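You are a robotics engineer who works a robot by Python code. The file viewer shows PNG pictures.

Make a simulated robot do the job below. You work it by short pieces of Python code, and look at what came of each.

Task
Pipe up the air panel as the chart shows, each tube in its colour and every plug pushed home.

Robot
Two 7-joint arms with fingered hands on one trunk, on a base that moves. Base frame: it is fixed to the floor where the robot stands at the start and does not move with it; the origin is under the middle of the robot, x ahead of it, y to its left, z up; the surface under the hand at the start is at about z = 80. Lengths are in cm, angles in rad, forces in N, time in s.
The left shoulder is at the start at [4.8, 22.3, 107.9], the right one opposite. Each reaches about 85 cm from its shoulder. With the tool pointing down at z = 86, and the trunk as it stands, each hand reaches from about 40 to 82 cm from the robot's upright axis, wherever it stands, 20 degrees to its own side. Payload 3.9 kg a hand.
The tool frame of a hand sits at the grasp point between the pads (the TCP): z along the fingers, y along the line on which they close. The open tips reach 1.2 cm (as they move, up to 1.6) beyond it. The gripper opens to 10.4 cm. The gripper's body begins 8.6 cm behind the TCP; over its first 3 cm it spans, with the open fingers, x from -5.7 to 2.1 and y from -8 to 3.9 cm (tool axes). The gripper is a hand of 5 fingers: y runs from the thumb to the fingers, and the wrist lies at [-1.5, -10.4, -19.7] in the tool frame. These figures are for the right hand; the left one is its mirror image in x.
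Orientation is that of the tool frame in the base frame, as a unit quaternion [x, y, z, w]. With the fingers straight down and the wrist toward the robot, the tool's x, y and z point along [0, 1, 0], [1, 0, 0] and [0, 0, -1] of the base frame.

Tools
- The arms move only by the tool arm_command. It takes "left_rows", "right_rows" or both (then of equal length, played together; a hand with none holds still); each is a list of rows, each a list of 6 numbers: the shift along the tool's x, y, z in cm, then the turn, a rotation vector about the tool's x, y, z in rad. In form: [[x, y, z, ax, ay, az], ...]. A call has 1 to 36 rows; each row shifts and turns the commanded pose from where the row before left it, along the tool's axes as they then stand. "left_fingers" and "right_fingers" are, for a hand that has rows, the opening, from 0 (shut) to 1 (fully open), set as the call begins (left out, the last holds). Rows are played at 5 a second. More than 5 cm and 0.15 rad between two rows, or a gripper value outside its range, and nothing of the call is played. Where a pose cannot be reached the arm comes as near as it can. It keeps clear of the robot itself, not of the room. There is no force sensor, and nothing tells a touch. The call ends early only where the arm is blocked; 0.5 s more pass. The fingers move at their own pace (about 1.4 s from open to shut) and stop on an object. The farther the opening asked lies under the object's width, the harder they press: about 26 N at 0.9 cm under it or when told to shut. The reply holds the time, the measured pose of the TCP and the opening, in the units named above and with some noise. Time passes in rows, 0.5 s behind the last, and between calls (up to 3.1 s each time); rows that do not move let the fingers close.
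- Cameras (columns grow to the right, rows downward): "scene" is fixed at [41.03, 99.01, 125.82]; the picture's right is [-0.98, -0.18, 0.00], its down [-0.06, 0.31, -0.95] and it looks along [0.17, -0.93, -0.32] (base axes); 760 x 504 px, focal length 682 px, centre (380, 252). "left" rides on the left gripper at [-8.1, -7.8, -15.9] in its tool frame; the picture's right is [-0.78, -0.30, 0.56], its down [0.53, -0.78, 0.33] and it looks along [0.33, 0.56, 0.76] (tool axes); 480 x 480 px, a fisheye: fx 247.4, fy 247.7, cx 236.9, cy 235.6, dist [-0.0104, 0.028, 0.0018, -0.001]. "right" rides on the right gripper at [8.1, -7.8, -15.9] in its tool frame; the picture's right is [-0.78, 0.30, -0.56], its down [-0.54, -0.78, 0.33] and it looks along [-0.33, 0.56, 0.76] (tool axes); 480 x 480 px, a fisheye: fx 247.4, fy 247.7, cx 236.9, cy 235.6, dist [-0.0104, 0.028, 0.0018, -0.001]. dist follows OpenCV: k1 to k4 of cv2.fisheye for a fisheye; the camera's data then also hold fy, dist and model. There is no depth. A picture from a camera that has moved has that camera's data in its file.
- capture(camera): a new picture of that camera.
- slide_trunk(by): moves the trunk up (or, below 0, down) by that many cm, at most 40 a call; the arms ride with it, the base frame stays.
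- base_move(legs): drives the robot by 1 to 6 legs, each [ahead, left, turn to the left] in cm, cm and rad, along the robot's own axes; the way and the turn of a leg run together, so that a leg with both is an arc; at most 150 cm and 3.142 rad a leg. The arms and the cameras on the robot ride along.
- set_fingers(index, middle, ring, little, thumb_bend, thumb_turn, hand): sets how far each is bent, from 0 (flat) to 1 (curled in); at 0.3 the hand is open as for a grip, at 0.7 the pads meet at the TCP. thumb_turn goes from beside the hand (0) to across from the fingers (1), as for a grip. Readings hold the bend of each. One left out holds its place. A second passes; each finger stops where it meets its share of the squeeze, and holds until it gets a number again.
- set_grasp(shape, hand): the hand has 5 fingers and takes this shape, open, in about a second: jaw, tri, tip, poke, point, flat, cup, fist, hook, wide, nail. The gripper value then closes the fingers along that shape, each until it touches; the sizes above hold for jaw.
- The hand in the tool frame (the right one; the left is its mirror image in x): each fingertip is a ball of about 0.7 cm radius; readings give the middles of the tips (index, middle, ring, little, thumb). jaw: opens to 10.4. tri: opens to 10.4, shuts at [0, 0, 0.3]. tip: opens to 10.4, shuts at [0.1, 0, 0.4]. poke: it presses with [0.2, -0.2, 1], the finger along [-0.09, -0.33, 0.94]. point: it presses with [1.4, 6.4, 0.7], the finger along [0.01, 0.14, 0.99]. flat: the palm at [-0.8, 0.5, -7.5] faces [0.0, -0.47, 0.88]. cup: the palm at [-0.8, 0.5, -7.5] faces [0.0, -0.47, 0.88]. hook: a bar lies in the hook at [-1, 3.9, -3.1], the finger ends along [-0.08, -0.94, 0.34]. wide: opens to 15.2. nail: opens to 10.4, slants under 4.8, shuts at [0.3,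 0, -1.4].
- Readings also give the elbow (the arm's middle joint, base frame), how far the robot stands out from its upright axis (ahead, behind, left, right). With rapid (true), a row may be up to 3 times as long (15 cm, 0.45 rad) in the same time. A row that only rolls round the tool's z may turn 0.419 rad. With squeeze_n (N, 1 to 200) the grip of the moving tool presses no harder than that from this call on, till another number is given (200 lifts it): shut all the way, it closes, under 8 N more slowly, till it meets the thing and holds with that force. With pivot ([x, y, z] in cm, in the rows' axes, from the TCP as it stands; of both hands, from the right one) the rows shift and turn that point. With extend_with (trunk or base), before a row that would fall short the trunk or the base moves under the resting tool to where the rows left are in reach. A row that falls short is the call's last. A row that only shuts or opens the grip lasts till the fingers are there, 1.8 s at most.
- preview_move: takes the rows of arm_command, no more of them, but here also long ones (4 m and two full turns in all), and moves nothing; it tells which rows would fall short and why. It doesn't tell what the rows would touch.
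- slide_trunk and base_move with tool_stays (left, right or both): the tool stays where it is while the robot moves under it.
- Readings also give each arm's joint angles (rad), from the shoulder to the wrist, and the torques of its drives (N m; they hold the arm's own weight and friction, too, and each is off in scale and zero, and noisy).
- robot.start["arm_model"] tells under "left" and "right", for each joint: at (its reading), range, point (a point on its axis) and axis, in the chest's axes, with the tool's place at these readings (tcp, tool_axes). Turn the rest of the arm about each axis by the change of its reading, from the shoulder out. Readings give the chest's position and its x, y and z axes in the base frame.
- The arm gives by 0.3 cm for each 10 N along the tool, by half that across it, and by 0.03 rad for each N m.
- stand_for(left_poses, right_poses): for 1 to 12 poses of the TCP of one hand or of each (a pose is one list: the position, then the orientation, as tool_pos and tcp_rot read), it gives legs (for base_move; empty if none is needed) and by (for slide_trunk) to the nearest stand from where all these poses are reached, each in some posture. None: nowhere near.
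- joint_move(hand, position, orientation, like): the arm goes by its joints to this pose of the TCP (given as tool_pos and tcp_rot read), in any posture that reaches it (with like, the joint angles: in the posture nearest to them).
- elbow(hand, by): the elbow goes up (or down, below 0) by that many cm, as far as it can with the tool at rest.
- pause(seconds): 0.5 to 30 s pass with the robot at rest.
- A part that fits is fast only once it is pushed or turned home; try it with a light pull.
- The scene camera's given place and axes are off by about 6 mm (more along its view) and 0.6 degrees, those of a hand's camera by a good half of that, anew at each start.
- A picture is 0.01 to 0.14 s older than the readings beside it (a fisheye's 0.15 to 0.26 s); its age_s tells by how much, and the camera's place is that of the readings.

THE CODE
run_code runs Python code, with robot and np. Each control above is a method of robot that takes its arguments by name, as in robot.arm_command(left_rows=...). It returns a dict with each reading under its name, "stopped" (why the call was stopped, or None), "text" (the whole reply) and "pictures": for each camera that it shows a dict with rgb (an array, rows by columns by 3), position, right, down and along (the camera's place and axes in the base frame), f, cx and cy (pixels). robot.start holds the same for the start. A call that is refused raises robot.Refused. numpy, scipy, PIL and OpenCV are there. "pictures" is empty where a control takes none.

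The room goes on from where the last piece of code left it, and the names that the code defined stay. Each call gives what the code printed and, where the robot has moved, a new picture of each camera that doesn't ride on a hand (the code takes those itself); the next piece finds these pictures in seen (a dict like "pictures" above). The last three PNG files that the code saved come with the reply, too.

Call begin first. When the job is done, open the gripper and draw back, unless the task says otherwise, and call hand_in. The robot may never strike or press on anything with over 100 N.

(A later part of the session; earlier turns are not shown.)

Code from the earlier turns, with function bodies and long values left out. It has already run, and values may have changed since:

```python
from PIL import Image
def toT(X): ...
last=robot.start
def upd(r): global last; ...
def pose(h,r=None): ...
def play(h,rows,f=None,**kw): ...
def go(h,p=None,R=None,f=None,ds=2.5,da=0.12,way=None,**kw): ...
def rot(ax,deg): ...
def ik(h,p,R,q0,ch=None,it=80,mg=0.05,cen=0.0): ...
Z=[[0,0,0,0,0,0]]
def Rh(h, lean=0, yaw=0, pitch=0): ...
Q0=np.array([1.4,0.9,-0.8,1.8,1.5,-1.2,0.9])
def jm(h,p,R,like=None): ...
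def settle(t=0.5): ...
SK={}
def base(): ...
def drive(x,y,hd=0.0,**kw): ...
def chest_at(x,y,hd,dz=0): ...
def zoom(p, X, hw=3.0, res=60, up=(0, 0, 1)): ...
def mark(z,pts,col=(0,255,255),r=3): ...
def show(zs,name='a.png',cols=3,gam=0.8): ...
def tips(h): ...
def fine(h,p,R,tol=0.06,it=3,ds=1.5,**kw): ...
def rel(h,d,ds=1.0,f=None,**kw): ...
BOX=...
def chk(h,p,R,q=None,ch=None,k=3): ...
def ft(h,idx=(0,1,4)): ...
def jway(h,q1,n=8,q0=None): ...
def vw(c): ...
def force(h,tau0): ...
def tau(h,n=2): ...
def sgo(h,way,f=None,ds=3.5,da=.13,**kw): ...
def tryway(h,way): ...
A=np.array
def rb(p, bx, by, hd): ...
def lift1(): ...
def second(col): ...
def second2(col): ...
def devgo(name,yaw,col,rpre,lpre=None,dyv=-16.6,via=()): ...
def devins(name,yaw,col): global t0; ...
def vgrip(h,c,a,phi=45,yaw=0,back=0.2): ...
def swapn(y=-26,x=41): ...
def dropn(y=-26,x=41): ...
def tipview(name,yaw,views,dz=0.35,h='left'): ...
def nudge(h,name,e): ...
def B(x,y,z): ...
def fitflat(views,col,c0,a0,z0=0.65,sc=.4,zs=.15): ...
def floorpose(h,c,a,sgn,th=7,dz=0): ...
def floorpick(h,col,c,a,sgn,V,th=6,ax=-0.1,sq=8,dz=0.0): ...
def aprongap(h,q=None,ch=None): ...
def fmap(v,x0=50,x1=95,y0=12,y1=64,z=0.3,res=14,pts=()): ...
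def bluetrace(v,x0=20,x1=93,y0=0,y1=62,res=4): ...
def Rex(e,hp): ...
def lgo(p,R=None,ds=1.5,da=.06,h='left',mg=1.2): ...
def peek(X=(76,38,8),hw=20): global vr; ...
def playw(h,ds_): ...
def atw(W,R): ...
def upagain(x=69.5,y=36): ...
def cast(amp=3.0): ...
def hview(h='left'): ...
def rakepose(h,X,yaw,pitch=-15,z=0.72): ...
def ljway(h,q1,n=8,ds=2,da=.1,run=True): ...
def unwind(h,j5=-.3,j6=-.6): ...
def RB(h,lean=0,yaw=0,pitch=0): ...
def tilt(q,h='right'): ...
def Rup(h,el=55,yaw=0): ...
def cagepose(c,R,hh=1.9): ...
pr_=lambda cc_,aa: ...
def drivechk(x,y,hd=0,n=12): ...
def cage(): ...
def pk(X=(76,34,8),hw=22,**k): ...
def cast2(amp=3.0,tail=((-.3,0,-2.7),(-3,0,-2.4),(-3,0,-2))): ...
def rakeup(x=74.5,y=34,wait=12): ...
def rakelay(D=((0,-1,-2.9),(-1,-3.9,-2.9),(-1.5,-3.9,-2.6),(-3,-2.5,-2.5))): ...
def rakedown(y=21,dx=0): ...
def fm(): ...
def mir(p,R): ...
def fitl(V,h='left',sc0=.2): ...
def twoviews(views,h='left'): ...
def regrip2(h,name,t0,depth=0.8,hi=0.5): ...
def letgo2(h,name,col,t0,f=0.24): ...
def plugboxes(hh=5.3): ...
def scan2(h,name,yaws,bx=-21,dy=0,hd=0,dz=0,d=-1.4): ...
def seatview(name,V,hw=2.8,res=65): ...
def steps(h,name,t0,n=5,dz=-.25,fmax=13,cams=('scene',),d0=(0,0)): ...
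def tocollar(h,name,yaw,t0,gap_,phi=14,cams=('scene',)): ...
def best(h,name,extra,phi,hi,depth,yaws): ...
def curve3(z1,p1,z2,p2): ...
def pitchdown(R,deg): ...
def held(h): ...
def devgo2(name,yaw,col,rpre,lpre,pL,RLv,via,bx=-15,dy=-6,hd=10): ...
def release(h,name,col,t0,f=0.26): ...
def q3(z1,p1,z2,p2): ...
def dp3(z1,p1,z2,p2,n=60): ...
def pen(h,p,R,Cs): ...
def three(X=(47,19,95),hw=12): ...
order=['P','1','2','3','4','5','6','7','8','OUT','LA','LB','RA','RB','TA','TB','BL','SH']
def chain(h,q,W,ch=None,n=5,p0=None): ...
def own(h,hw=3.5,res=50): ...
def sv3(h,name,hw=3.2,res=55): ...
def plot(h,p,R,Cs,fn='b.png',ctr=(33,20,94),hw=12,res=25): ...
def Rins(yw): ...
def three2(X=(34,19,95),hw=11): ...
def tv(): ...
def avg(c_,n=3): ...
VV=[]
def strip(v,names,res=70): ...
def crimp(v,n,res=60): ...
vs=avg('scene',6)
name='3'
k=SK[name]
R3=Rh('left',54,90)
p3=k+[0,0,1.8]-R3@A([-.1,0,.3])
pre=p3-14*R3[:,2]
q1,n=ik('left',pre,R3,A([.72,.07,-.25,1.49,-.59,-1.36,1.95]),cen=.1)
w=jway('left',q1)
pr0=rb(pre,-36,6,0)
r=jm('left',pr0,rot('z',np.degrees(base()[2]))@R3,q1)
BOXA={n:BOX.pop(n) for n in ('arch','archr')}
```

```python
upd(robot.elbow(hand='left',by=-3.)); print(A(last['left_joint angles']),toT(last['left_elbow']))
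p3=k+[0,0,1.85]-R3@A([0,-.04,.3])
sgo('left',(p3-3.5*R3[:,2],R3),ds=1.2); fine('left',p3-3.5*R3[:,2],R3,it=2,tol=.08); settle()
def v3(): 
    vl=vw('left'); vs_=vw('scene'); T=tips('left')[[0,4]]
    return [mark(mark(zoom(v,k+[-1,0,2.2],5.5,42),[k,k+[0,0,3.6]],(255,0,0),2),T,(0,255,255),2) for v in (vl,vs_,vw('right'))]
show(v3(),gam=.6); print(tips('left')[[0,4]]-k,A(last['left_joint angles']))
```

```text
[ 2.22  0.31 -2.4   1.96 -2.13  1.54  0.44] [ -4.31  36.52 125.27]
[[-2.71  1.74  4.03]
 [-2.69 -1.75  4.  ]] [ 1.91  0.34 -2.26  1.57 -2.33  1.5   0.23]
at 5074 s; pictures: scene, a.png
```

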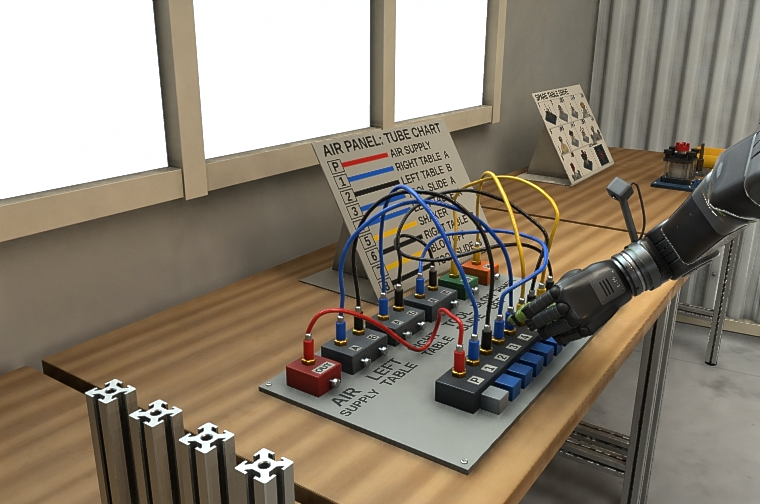

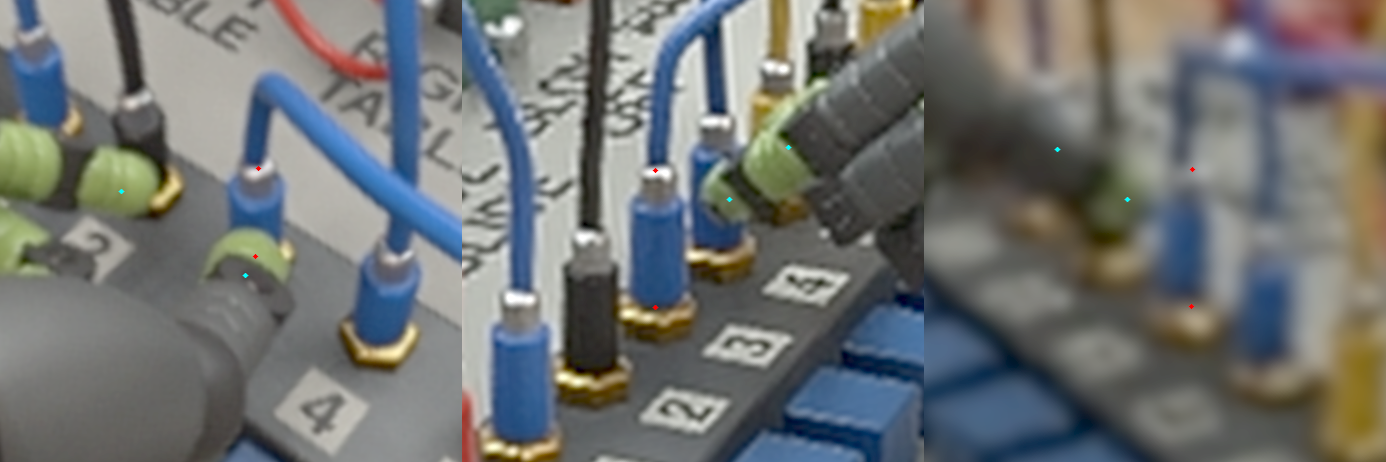

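```python
R3=Rh('left',54,94); p3=k+[0,0,1.85]-R3@A([0,-.04,.33]); print(chk('left',p3,R3,k=4))
fine('left',p3-3.5*R3[:,2],R3,it=1); t0=tau('left')
for d in (2.0,1.0,.4,0):
    go('left',p3-d*R3[:,2],R3,ds=.4); settle(); F=force('left',t0); print(d,F.round(1),(tips('left')[[0,4]]-k).ravel().round(2))
    if np.linalg.norm(F)>4.5: break
show(v3(),gam=.6)
```

```text
[(0.1, 'p4', 'tIP'), (0.3, 'p2', 'iDIP'), (0.6, 't4', 'tIP'), (0.9, 't2', 'iDIP')]
2.0 [ 0.4 -0.8 -0.6] [-1.72  1.72  3.   -1.46 -1.76  2.97]
1.0 [ 0.8 -0.2 -1.5] [-0.85  1.52  2.4  -0.61 -1.97  2.39]
0.4 [-0.6 -0.7 -0.7] [-0.38  1.68  1.86 -0.13 -1.8   1.83]
0 [-0.8  0.1 -0.8] [-0.06  1.8   2.08  0.18 -1.69  2.05]
at 5083 s; pictures: scene, a.png
```

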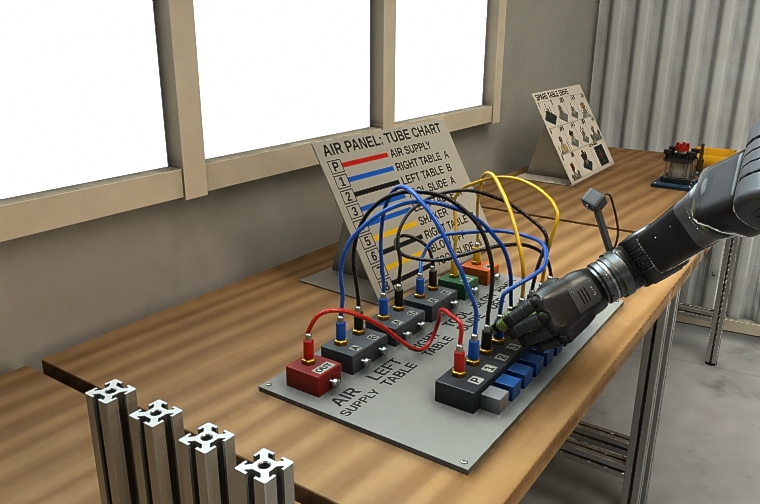

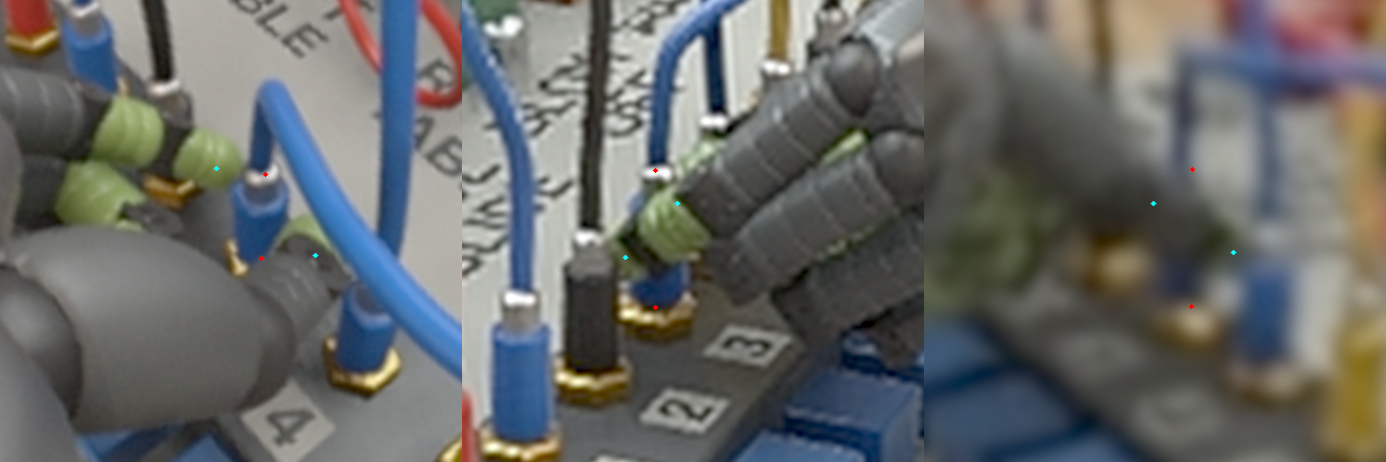

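```python
rel('left',[-.12,0,-.05],.15); t0=tau('left')
play('left',Z,0.0,squeeze_n=10); settle(); print(ft('left'),force('left',t0).round(1),(tips('left')[[0,4]]-k).ravel().round(2))
assert held('left')>1.8
d=np.zeros(2)
for i in range(7):
    rel('left',[d[0],d[1],-.2],.15); settle(); F=force('left',t0); print(F.round(1),ft('left'),(tips('left')[[0,4]]-k).ravel().round(2),round(crimp(avg('scene',2),'3')[0],2))
    d=np.clip(F[:2]*0.03,-.1,.1)*(np.abs(F[:2])>1.5)
    if F[2]>10.5: break
show(v3(),gam=.6)
```

```text
[-0.12  1.07  0.31  0.88 -0.32 -5.46  0.01 -1.32  0.32] [ 1.8 -1.5 -1.2] [-0.09  1.12  1.98 -0.   -1.27  1.87]
[ 2.5 -0.9  3.1] [-0.12  1.07  0.31  0.9  -0.18 -5.84 -0.06 -1.32  0.25] [-0.2   1.19  2.08 -0.13 -1.2   2.06] 0.22
[ 0.9 -0.9  5.9] [-0.12  1.07  0.31  0.9  -0.18 -5.84 -0.06 -1.32  0.25] [-0.14  1.13  1.87 -0.05 -1.26  1.85] 0.21
[ 0.5 -1.4  7.7] [-0.12  1.07  0.31  0.9  -0.18 -5.84 -0.02 -1.3   0.19] [-0.15  1.33  2.   -0.14 -1.05  1.98] 0.21
[-0.4 -0.7 10. ] [-0.12  1.07  0.31  0.9  -0.18 -5.84 -0.1  -1.35  0.3 ] [-0.09  1.17  1.72  0.07 -1.25  1.71] 0.08
[ 1.7 -1.2 10.5] [-0.12  1.07  0.31  0.9  -0.18 -5.84 -0.14 -1.31  0.21] [-0.06  1.15  1.71  0.04 -1.23  1.78] 0.08
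at 5092 s; pictures: scene, a.png
```

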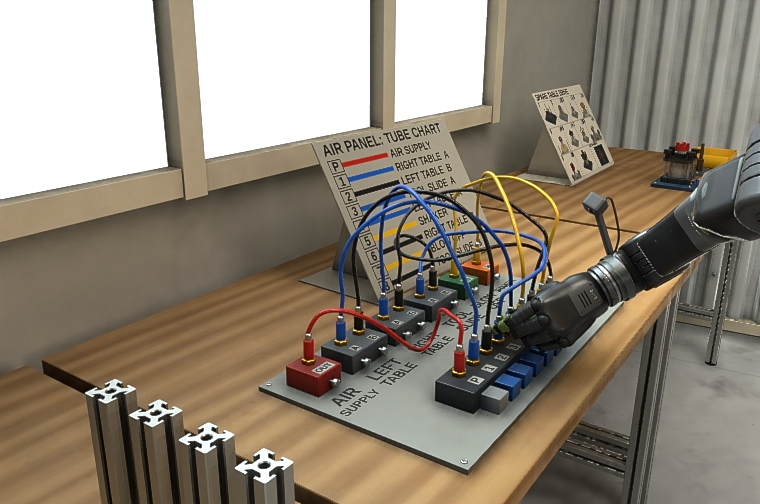

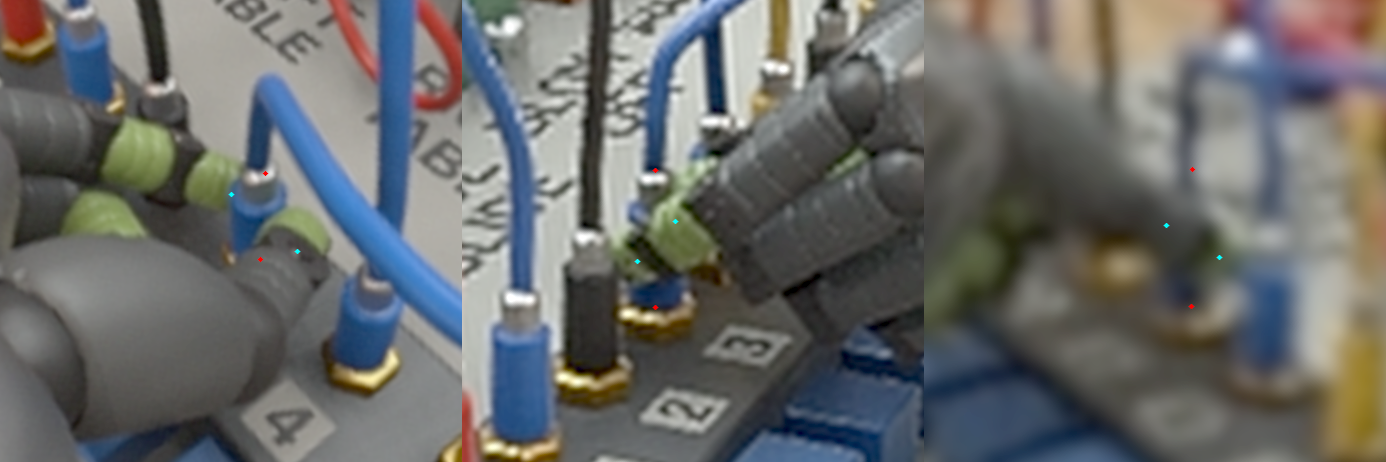

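```python
rel('left',[0,0,.25],.15); settle(); print(force('left',t0).round(1))
play('left',Z,0.18); settle(); print(ft('left'),force('left',t0).round(1))
p,R=pose('left'); go('left',p+[0,0,.3]-2.5*R[:,2],R,ds=.5); go('left',p-12*R[:,2],R,ds=1.5); BOX.update(BOXA); settle(2)
vs=avg('scene',6); print({n:round(float(crimp(vs,n)[0]),2) for n in order})
show([mark(zoom(vs,SK[n]+[0,0,1.7],2.4,46),[SK[n],SK[n]+[0,0,3.6]],(255,0,0),1) for n in order],cols=6,gam=.7)
```

```text
[ 0.3 -0.4  8.9]
[-0.17  1.23  0.33  0.9  -0.18 -5.84 -0.14 -1.45  0.35] [ 1.5 -0.4 -0.8]
{'P': 0.18, '1': 0.16, '2': 0.1, '3': 0.09, '4': 0.12, '5': 0.16, '6': 0.23, '7': 0.17, '8': 0.16, 'OUT': 0.14, 'LA': 0.15, 'LB': 0.16, 'RA': 0.21, 'RB': 0.25, 'TA': 0.26, 'TB': 0.28, 'BL': 0.53, 'SH': 0.27}
at 5100 s; pictures: scene, a.png
```

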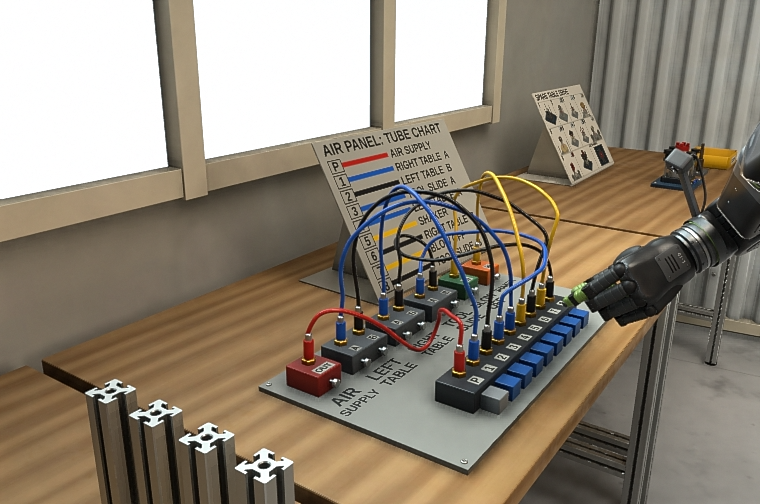

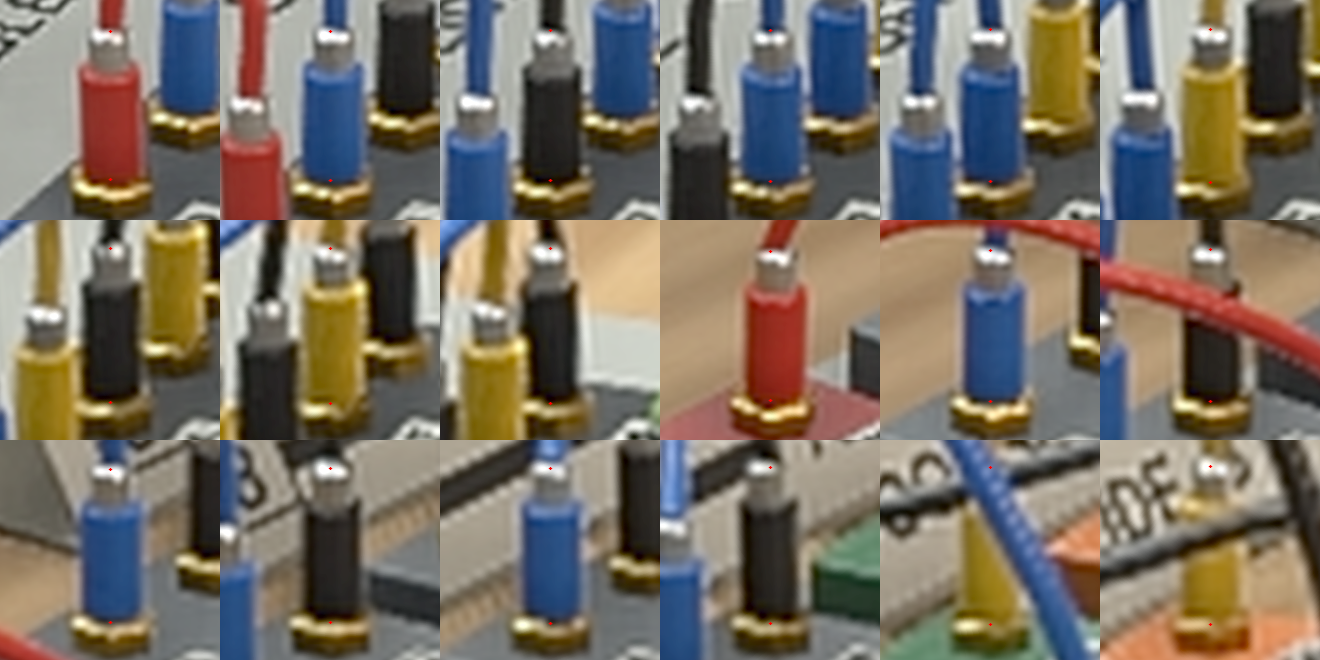

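```python
dev=order[9:]
import warnings; warnings.simplefilter('ignore')
for v in VV: print(v['position'].round(),{n:round(float(crimp(v,n)[0]),2) for n in dev})
sgo('left',(A([14,30,104.]),Rh('left',50,70)),ds=2.5)
drive(-22,-4,0) if drivechk(-22,-4,0)[1][1][0]>2 else print('no drive',drivechk(-22,-4,0))
print(base(),pose('left')[0],pose('right')[0])
```

```text
[ 5. -1. 99.] {'OUT': 0.16, 'LA': 0.52, 'LB': 0.14, 'RA': 0.2, 'RB': 0.14, 'TA': 0.17, 'TB': 0.16, 'BL': 0.16, 'SH': 0.08}
[  6.   9. 100.] {'OUT': 0.15, 'LA': 0.16, 'LB': 0.14, 'RA': 0.53, 'RB': 0.47, 'TA': 0.14, 'TB': 0.12, 'BL': 0.11, 'SH': 0.04}
[  8.  17. 100.] {'OUT': 0.36, 'LA': -0.48, 'LB': 0.14, 'RA': 0.1, 'RB': 0.08, 'TA': -0.24, 'TB': 0.06, 'BL': nan, 'SH': nan}
no drive ((25.8, (22.0, 'apron', 'lPIP'), 'right', np.float64(1.0)), (31.1, (1.4, 'arch', 'iDIP'), 'left', np.float64(1.0)))
[-36.18   6.34  -0.01] [ 13.83  29.85 103.99] [  6.06 -24.   100.06]
at 5102 s; pictures: scene
```

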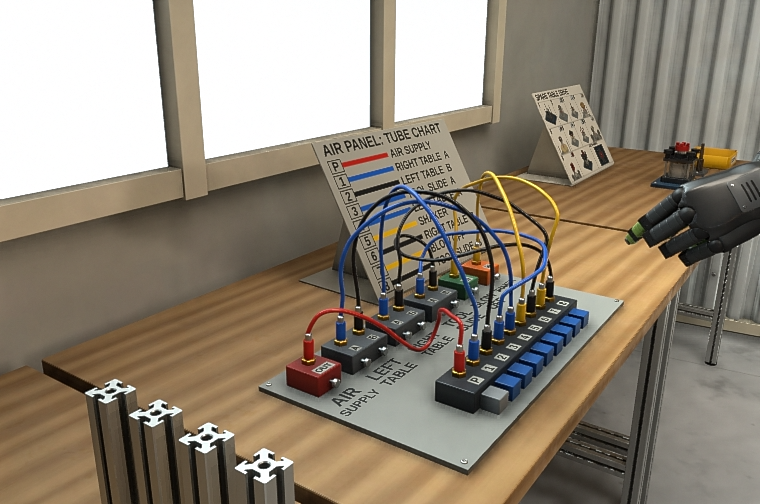

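```python
show([mark(zoom(v,SK[n]+[0,0,2],2.4,40),[SK[n],SK[n]+[0,0,3.6]],(255,0,0),1) for v in VV for n in dev[:7]],'b.png',cols=7,gam=.6)
def repush(name):
    k=SK[name]; R3=Rh('left',54,93); p3=k+[-.05,0,1.9]-R3@A([0,-.04,.33]); BA={n:BOX.pop(n) for n in ('arch','archr')}
    try:
        z0=crimp(avg('scene',3),name)[0]
        sgo('left',(p3-10*R3[:,2],R3),ds=2,f=.19); sgo('left',(p3-3.5*R3[:,2],R3),ds=1.2); fine('left',p3-3.5*R3[:,2],R3,it=2,tol=.08); t0=tau('left')
        for d in (2.0,1.0,.4,0):
            go('left',p3-d*R3[:,2],R3,ds=.4); settle(); F=force('left',t0)
            if np.linalg.norm(F)>4.5: raise RuntimeError('touch at %.1f %s'%(d,F))
        fine('left',p3,R3,it=2,tol=.1,ds=.3); t0=tau('left'); T=tips('left')[[0,4]]-k; print(name,T.ravel().round(2))
        play('left',Z,0.0,squeeze_n=10); settle(); assert held('left')>1.8
        d=np.zeros(2)
        for i in range(8):
            rel('left',[d[0],d[1],-.2],.15); settle(); F=force('left',t0); print('  ',F.round(1),held('left'),round(crimp(avg('scene',2),name)[0],2))
            d=np.clip(F[:2]*0.03,-.1,.1)*(np.abs(F[:2])>1.5)
            if F[2]>10.5: break
        z=zoom(vw('left'),k+[-1,0,2.2],5,40)
        rel('left',[0,0,.25],.15); play('left',Z,0.18); settle()
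        p,R=pose('left'); go('left',p+[0,0,.3]-2.5*R[:,2],R,ds=.5); go('left',p-11*R[:,2],R,ds=1.5); settle()
        print(name,'before %.2f after %.2f'%(z0,crimp(avg('scene',3),name)[0])); return z
    finally: BOX.update(BA)
zs=[repush('1')]; show(zs,gam=.6)
```

```text
1 [-0.02  1.59  1.88  0.13 -1.79  1.89]
   [-0.2 -0.5  4.1] 2.33 0.13
   [-1.6 -0.3  6.3] 2.33 0.12
   [ 1.2 -0.9  8. ] 2.33 0.12
   [ 0.2 -0.6 11.1] 2.4 0.11
1 before 0.16 after 0.11
at 5133 s; pictures: scene, b.png, a.png
```

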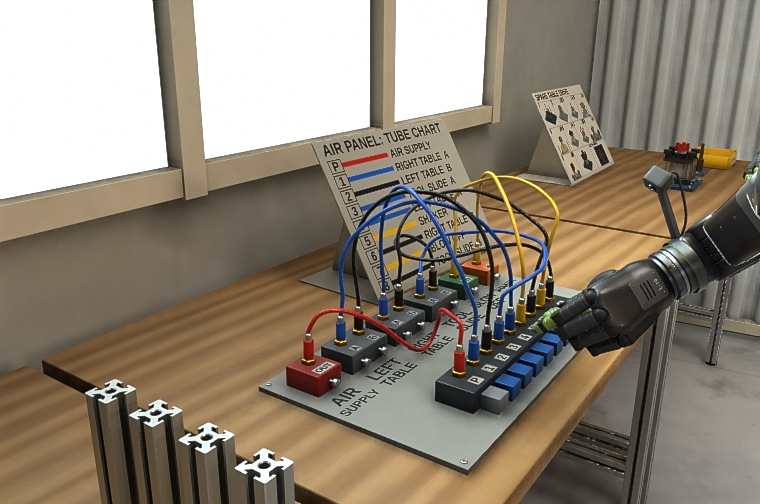

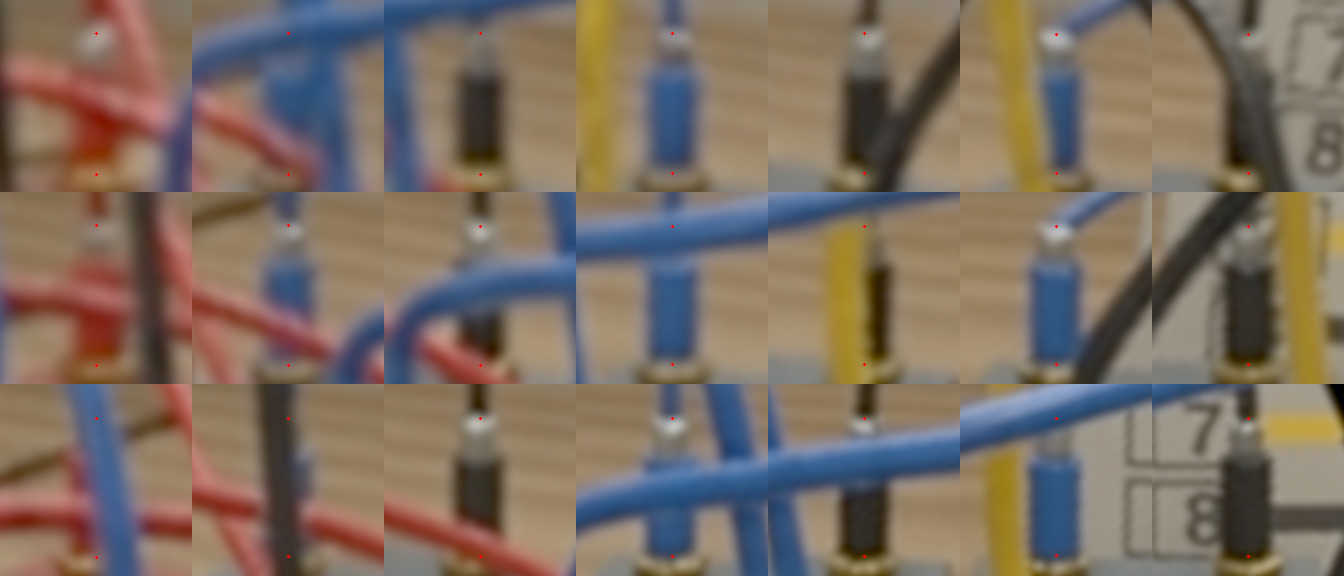

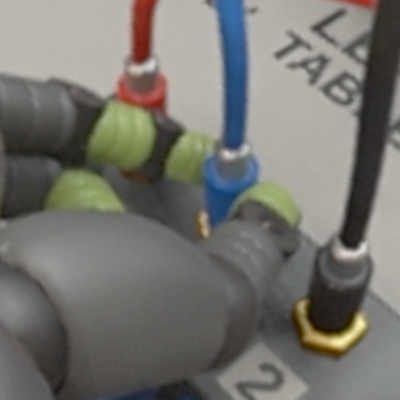

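```python
zs=[repush('P')]
sgo('left',(A([17,32,97.]),Rh('left',54,90)),ds=2); print(drivechk(-36,-6,0)[1]); drive(-36,-6,0)
zs.append(repush('6')); show(zs,gam=.6)
```

```text
P [ 0.    1.74  1.98  0.07 -1.53  1.87]
   [ 0.8 -1.5  2.7] 2.38 0.14
   [-0.4 -0.7  5.8] 2.38 0.15
   [ 1.3 -0.3  7.6] 2.31 0.16
   [-0.1  0.1  9.7] 2.31 0.14
   [-1.7 -0.9 12.1] 2.41 0.12
P before 0.17 after 0.11
(27.7, (12.8, 'arch', 'iDIP'), 'left', np.float64(0.0))
6 [ 0.01  1.78  1.89  0.15 -1.74  1.91]
   [1.3 1.3 4. ] 2.36 0.32
   [1.7 1.6 5.8] 2.36 0.26
   [0.3 1.1 8.2] 2.4 0.38
   [1.3 1.  8.8] 2.44 0.27
   [ 1.   1.2 12.5] 2.44 0.28
6 before 0.23 after 0.17
at 5197 s; pictures: scene, a.png
```

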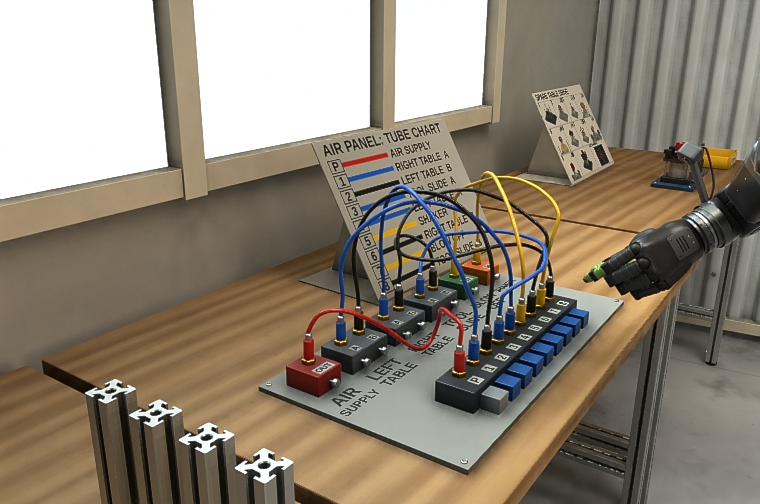

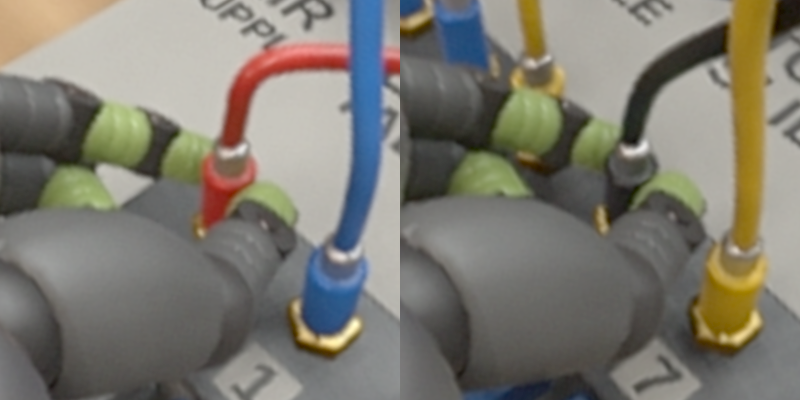

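```python
sgo('left',(A([10,26,104.]),Rh('left',50,75)),ds=2.5)
drive(-30,0,0); print(pose('left')[0],A(last['right_joint angles']))
sgo('right',[(A([26,-12,112.]),Rh('right',45,20,10)),(A([32,-14,114.]),Rh('right',55,0,35))],ds=3); settle(); v1=avg('right')
sgo('right',(A([33,8,120.]),Rh('right',35,10,10)),ds=3); settle(); v2=avg('right')
sgo('right',(A([28,14,118.]),Rh('right',55,5,0)),ds=3); settle(); v3_=avg('right')
show([zoom(v1,[65,-3,93],24,20)],'a.png',gam=.7); show([zoom(v2,[42,22,92],30,19,up=(1,0,0))],'b.png',gam=.6); show([zoom(v3_,[42,22,92],30,19,up=(1,0,0))],'c.png',gam=.6)
```

```text
[ 16.79  32.1  104.01] [ 0.17  1.48  0.04  1.9   2.27 -0.89  0.17]
at 5211 s; pictures: scene, a.png, b.png, c.png
```

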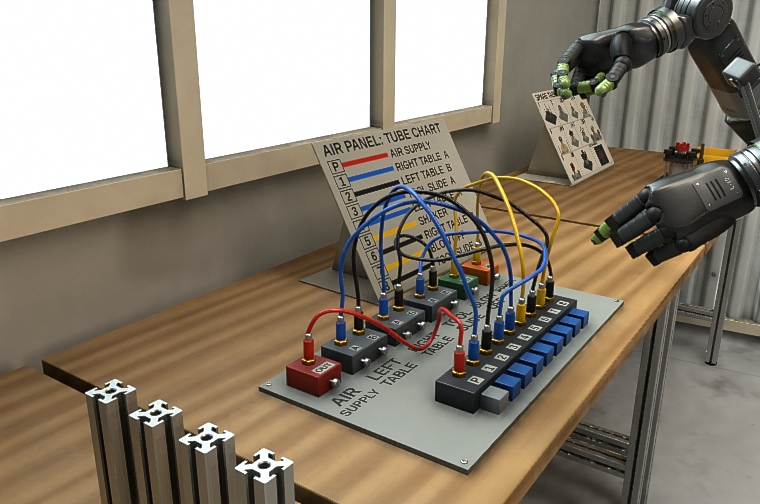

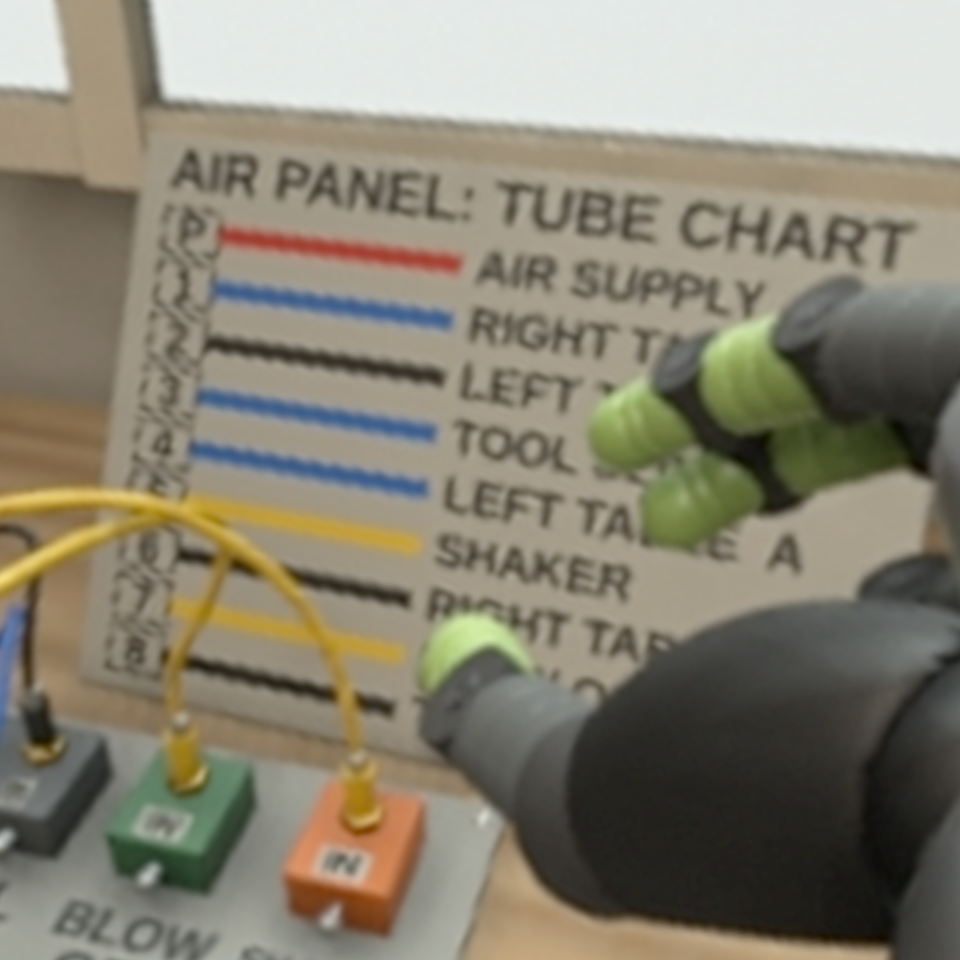

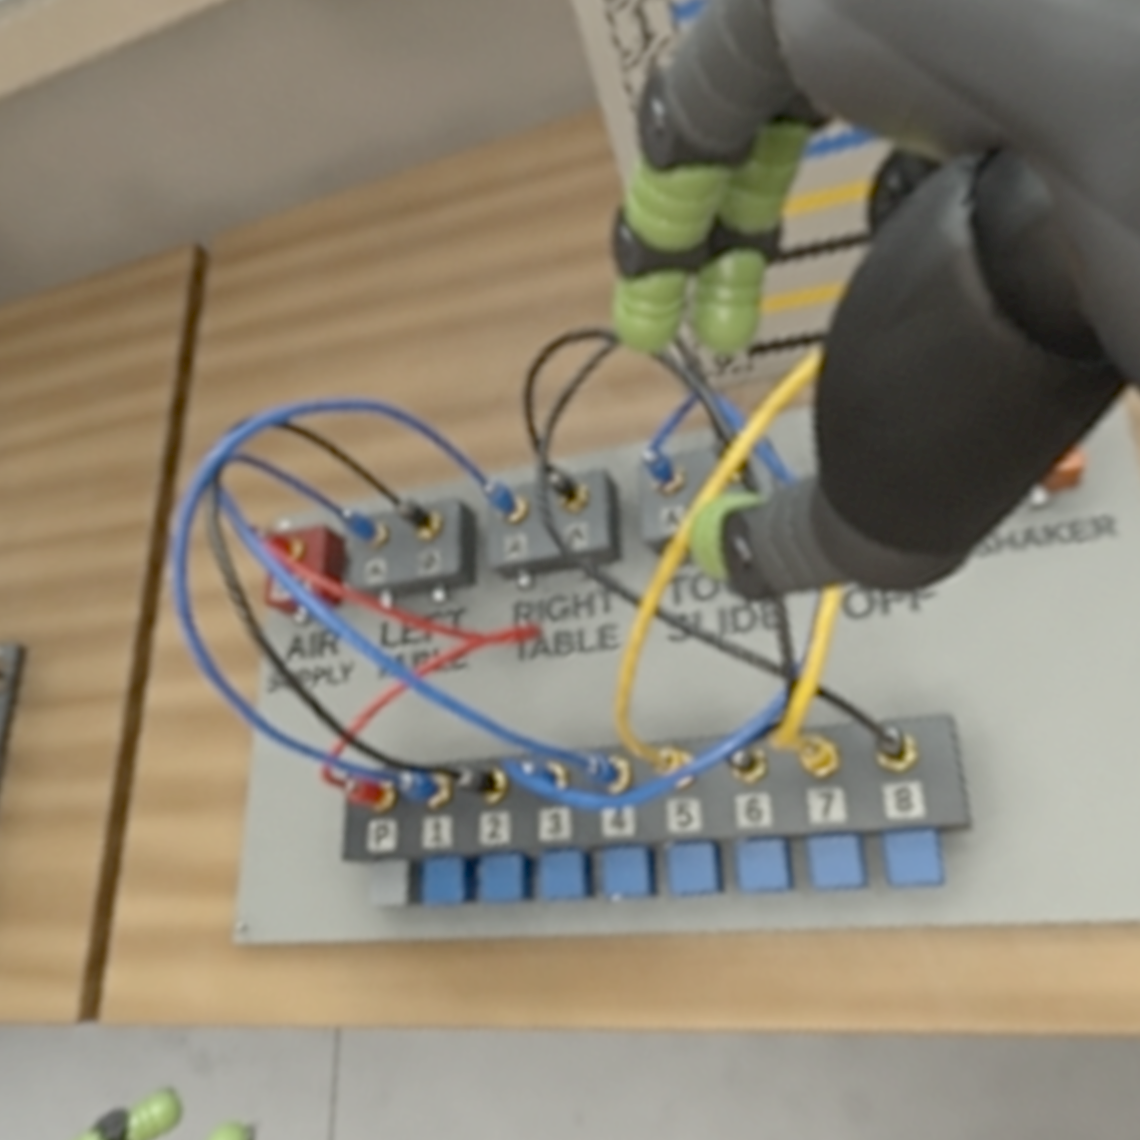

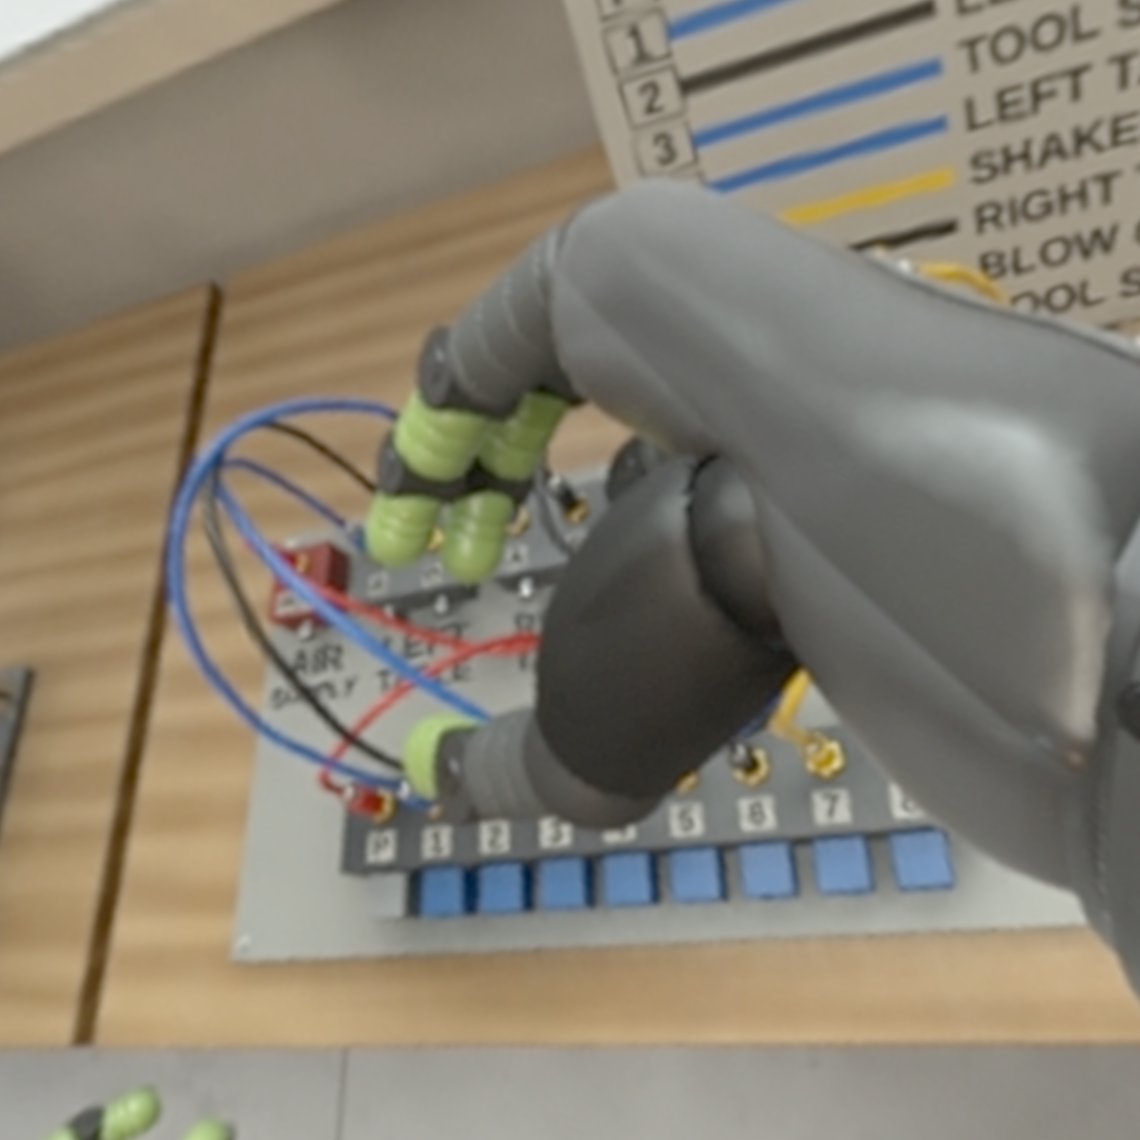

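```python
sgo('right',(A([18,-16,116.]),Rh('right',40,10,10)),ds=3)
drive(-50,0,0)
for h in ('left','right'):
    upd(robot.set_grasp(shape='jaw',hand=h)); play(h,Z,1.0)
upd(robot.pause(seconds=10.)); print(base(),pose('left')[0],pose('right')[0],last['left_width'],last['right_width'])
vs=avg('scene',6); print({n:round(float(crimp(vs,n)[0]),2) for n in order if n!='BL'})
show([mark(zoom(vs,SK[n]+[0,0,1.7],2.4,46),[SK[n],SK[n]+[0,0,3.6]],(255,0,0),1) for n in order],cols=6,gam=.7)
s0=robot.start['pictures']['scene']['rgb']; Image.fromarray(np.hstack([s0,vs['rgb']])).save('b.png')
vr=avg('right'); show([zoom(vr,[62,-3,93],24,16),zoom(vr,[50,7,86],12,32)],'c.png',gam=.7)
```

```text
[-49.87  -0.01  -0.01] [ -3.55  32.23 104.08] [ -2.33 -16.08 116.09] 9.66 9.54
{'P': 0.09, '1': 0.1, '2': 0.11, '3': 0.09, '4': 0.12, '5': 0.16, '6': 0.19, '7': 0.17, '8': 0.16, 'OUT': 0.14, 'LA': 0.15, 'LB': 0.16, 'RA': 0.21, 'RB': 0.24, 'TA': 0.25, 'TB': 0.28, 'SH': 0.29}
at 5231 s; pictures: scene, a.png, b.png, c.png
```

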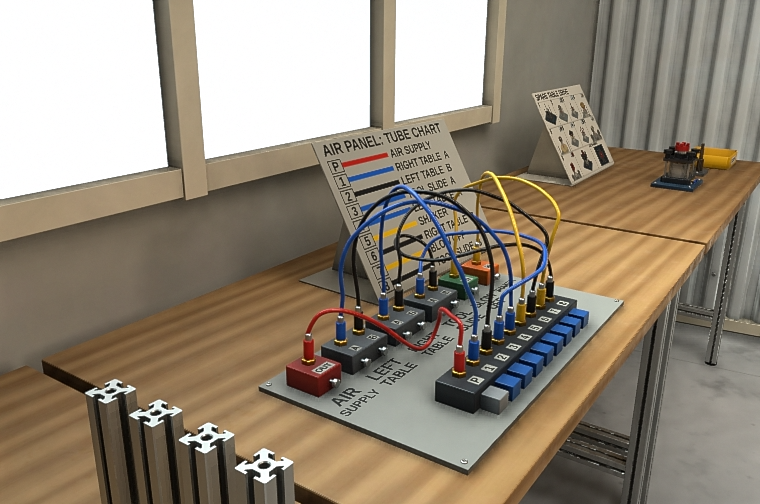

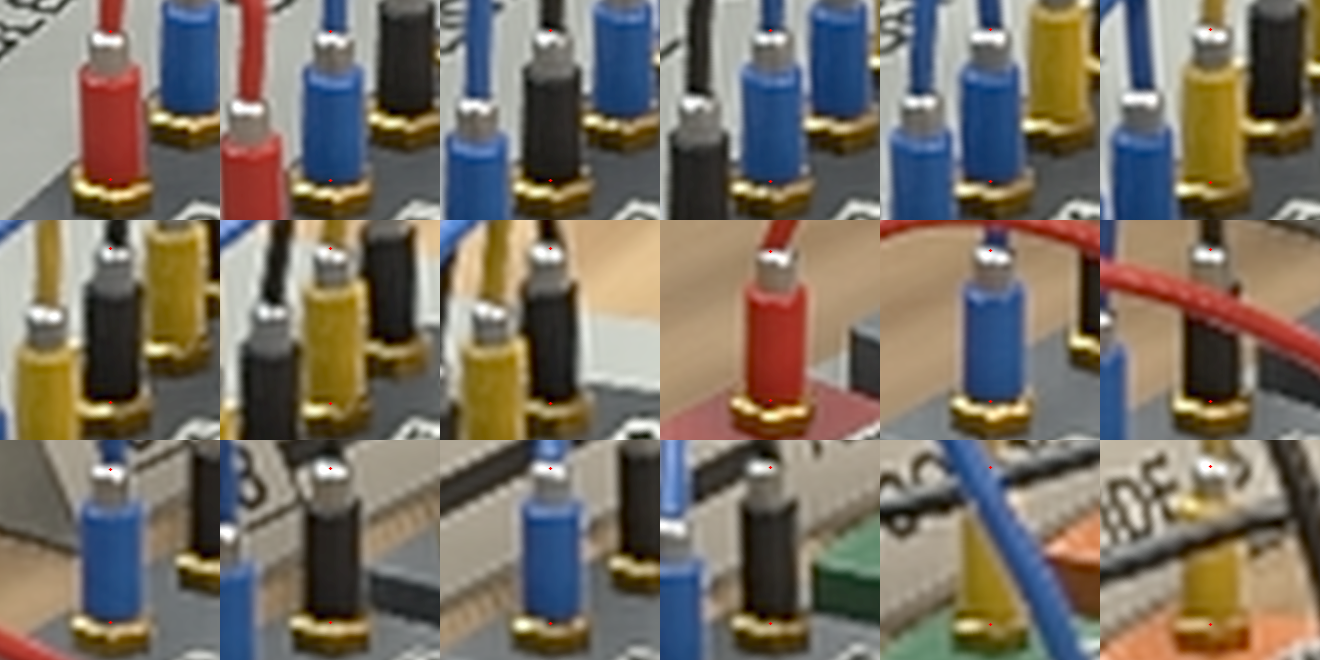

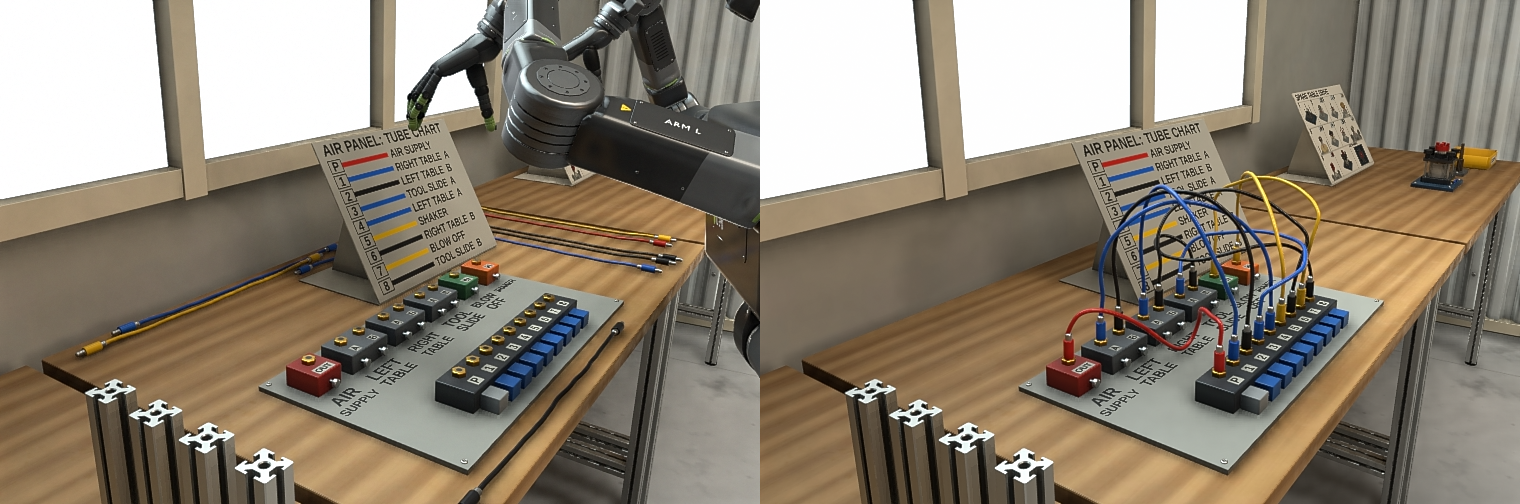

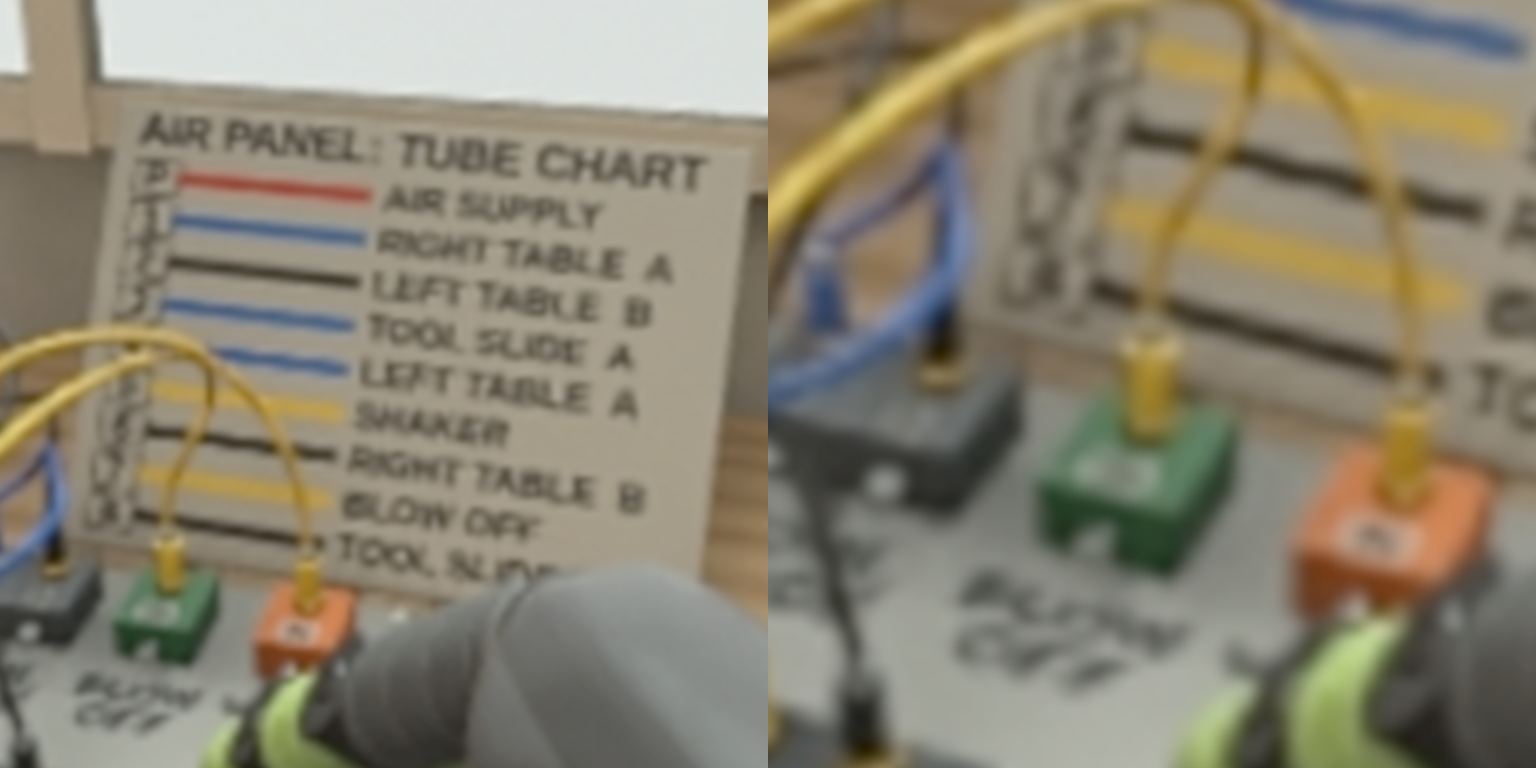

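Request:
hand_in()

```text
Handed in.
```

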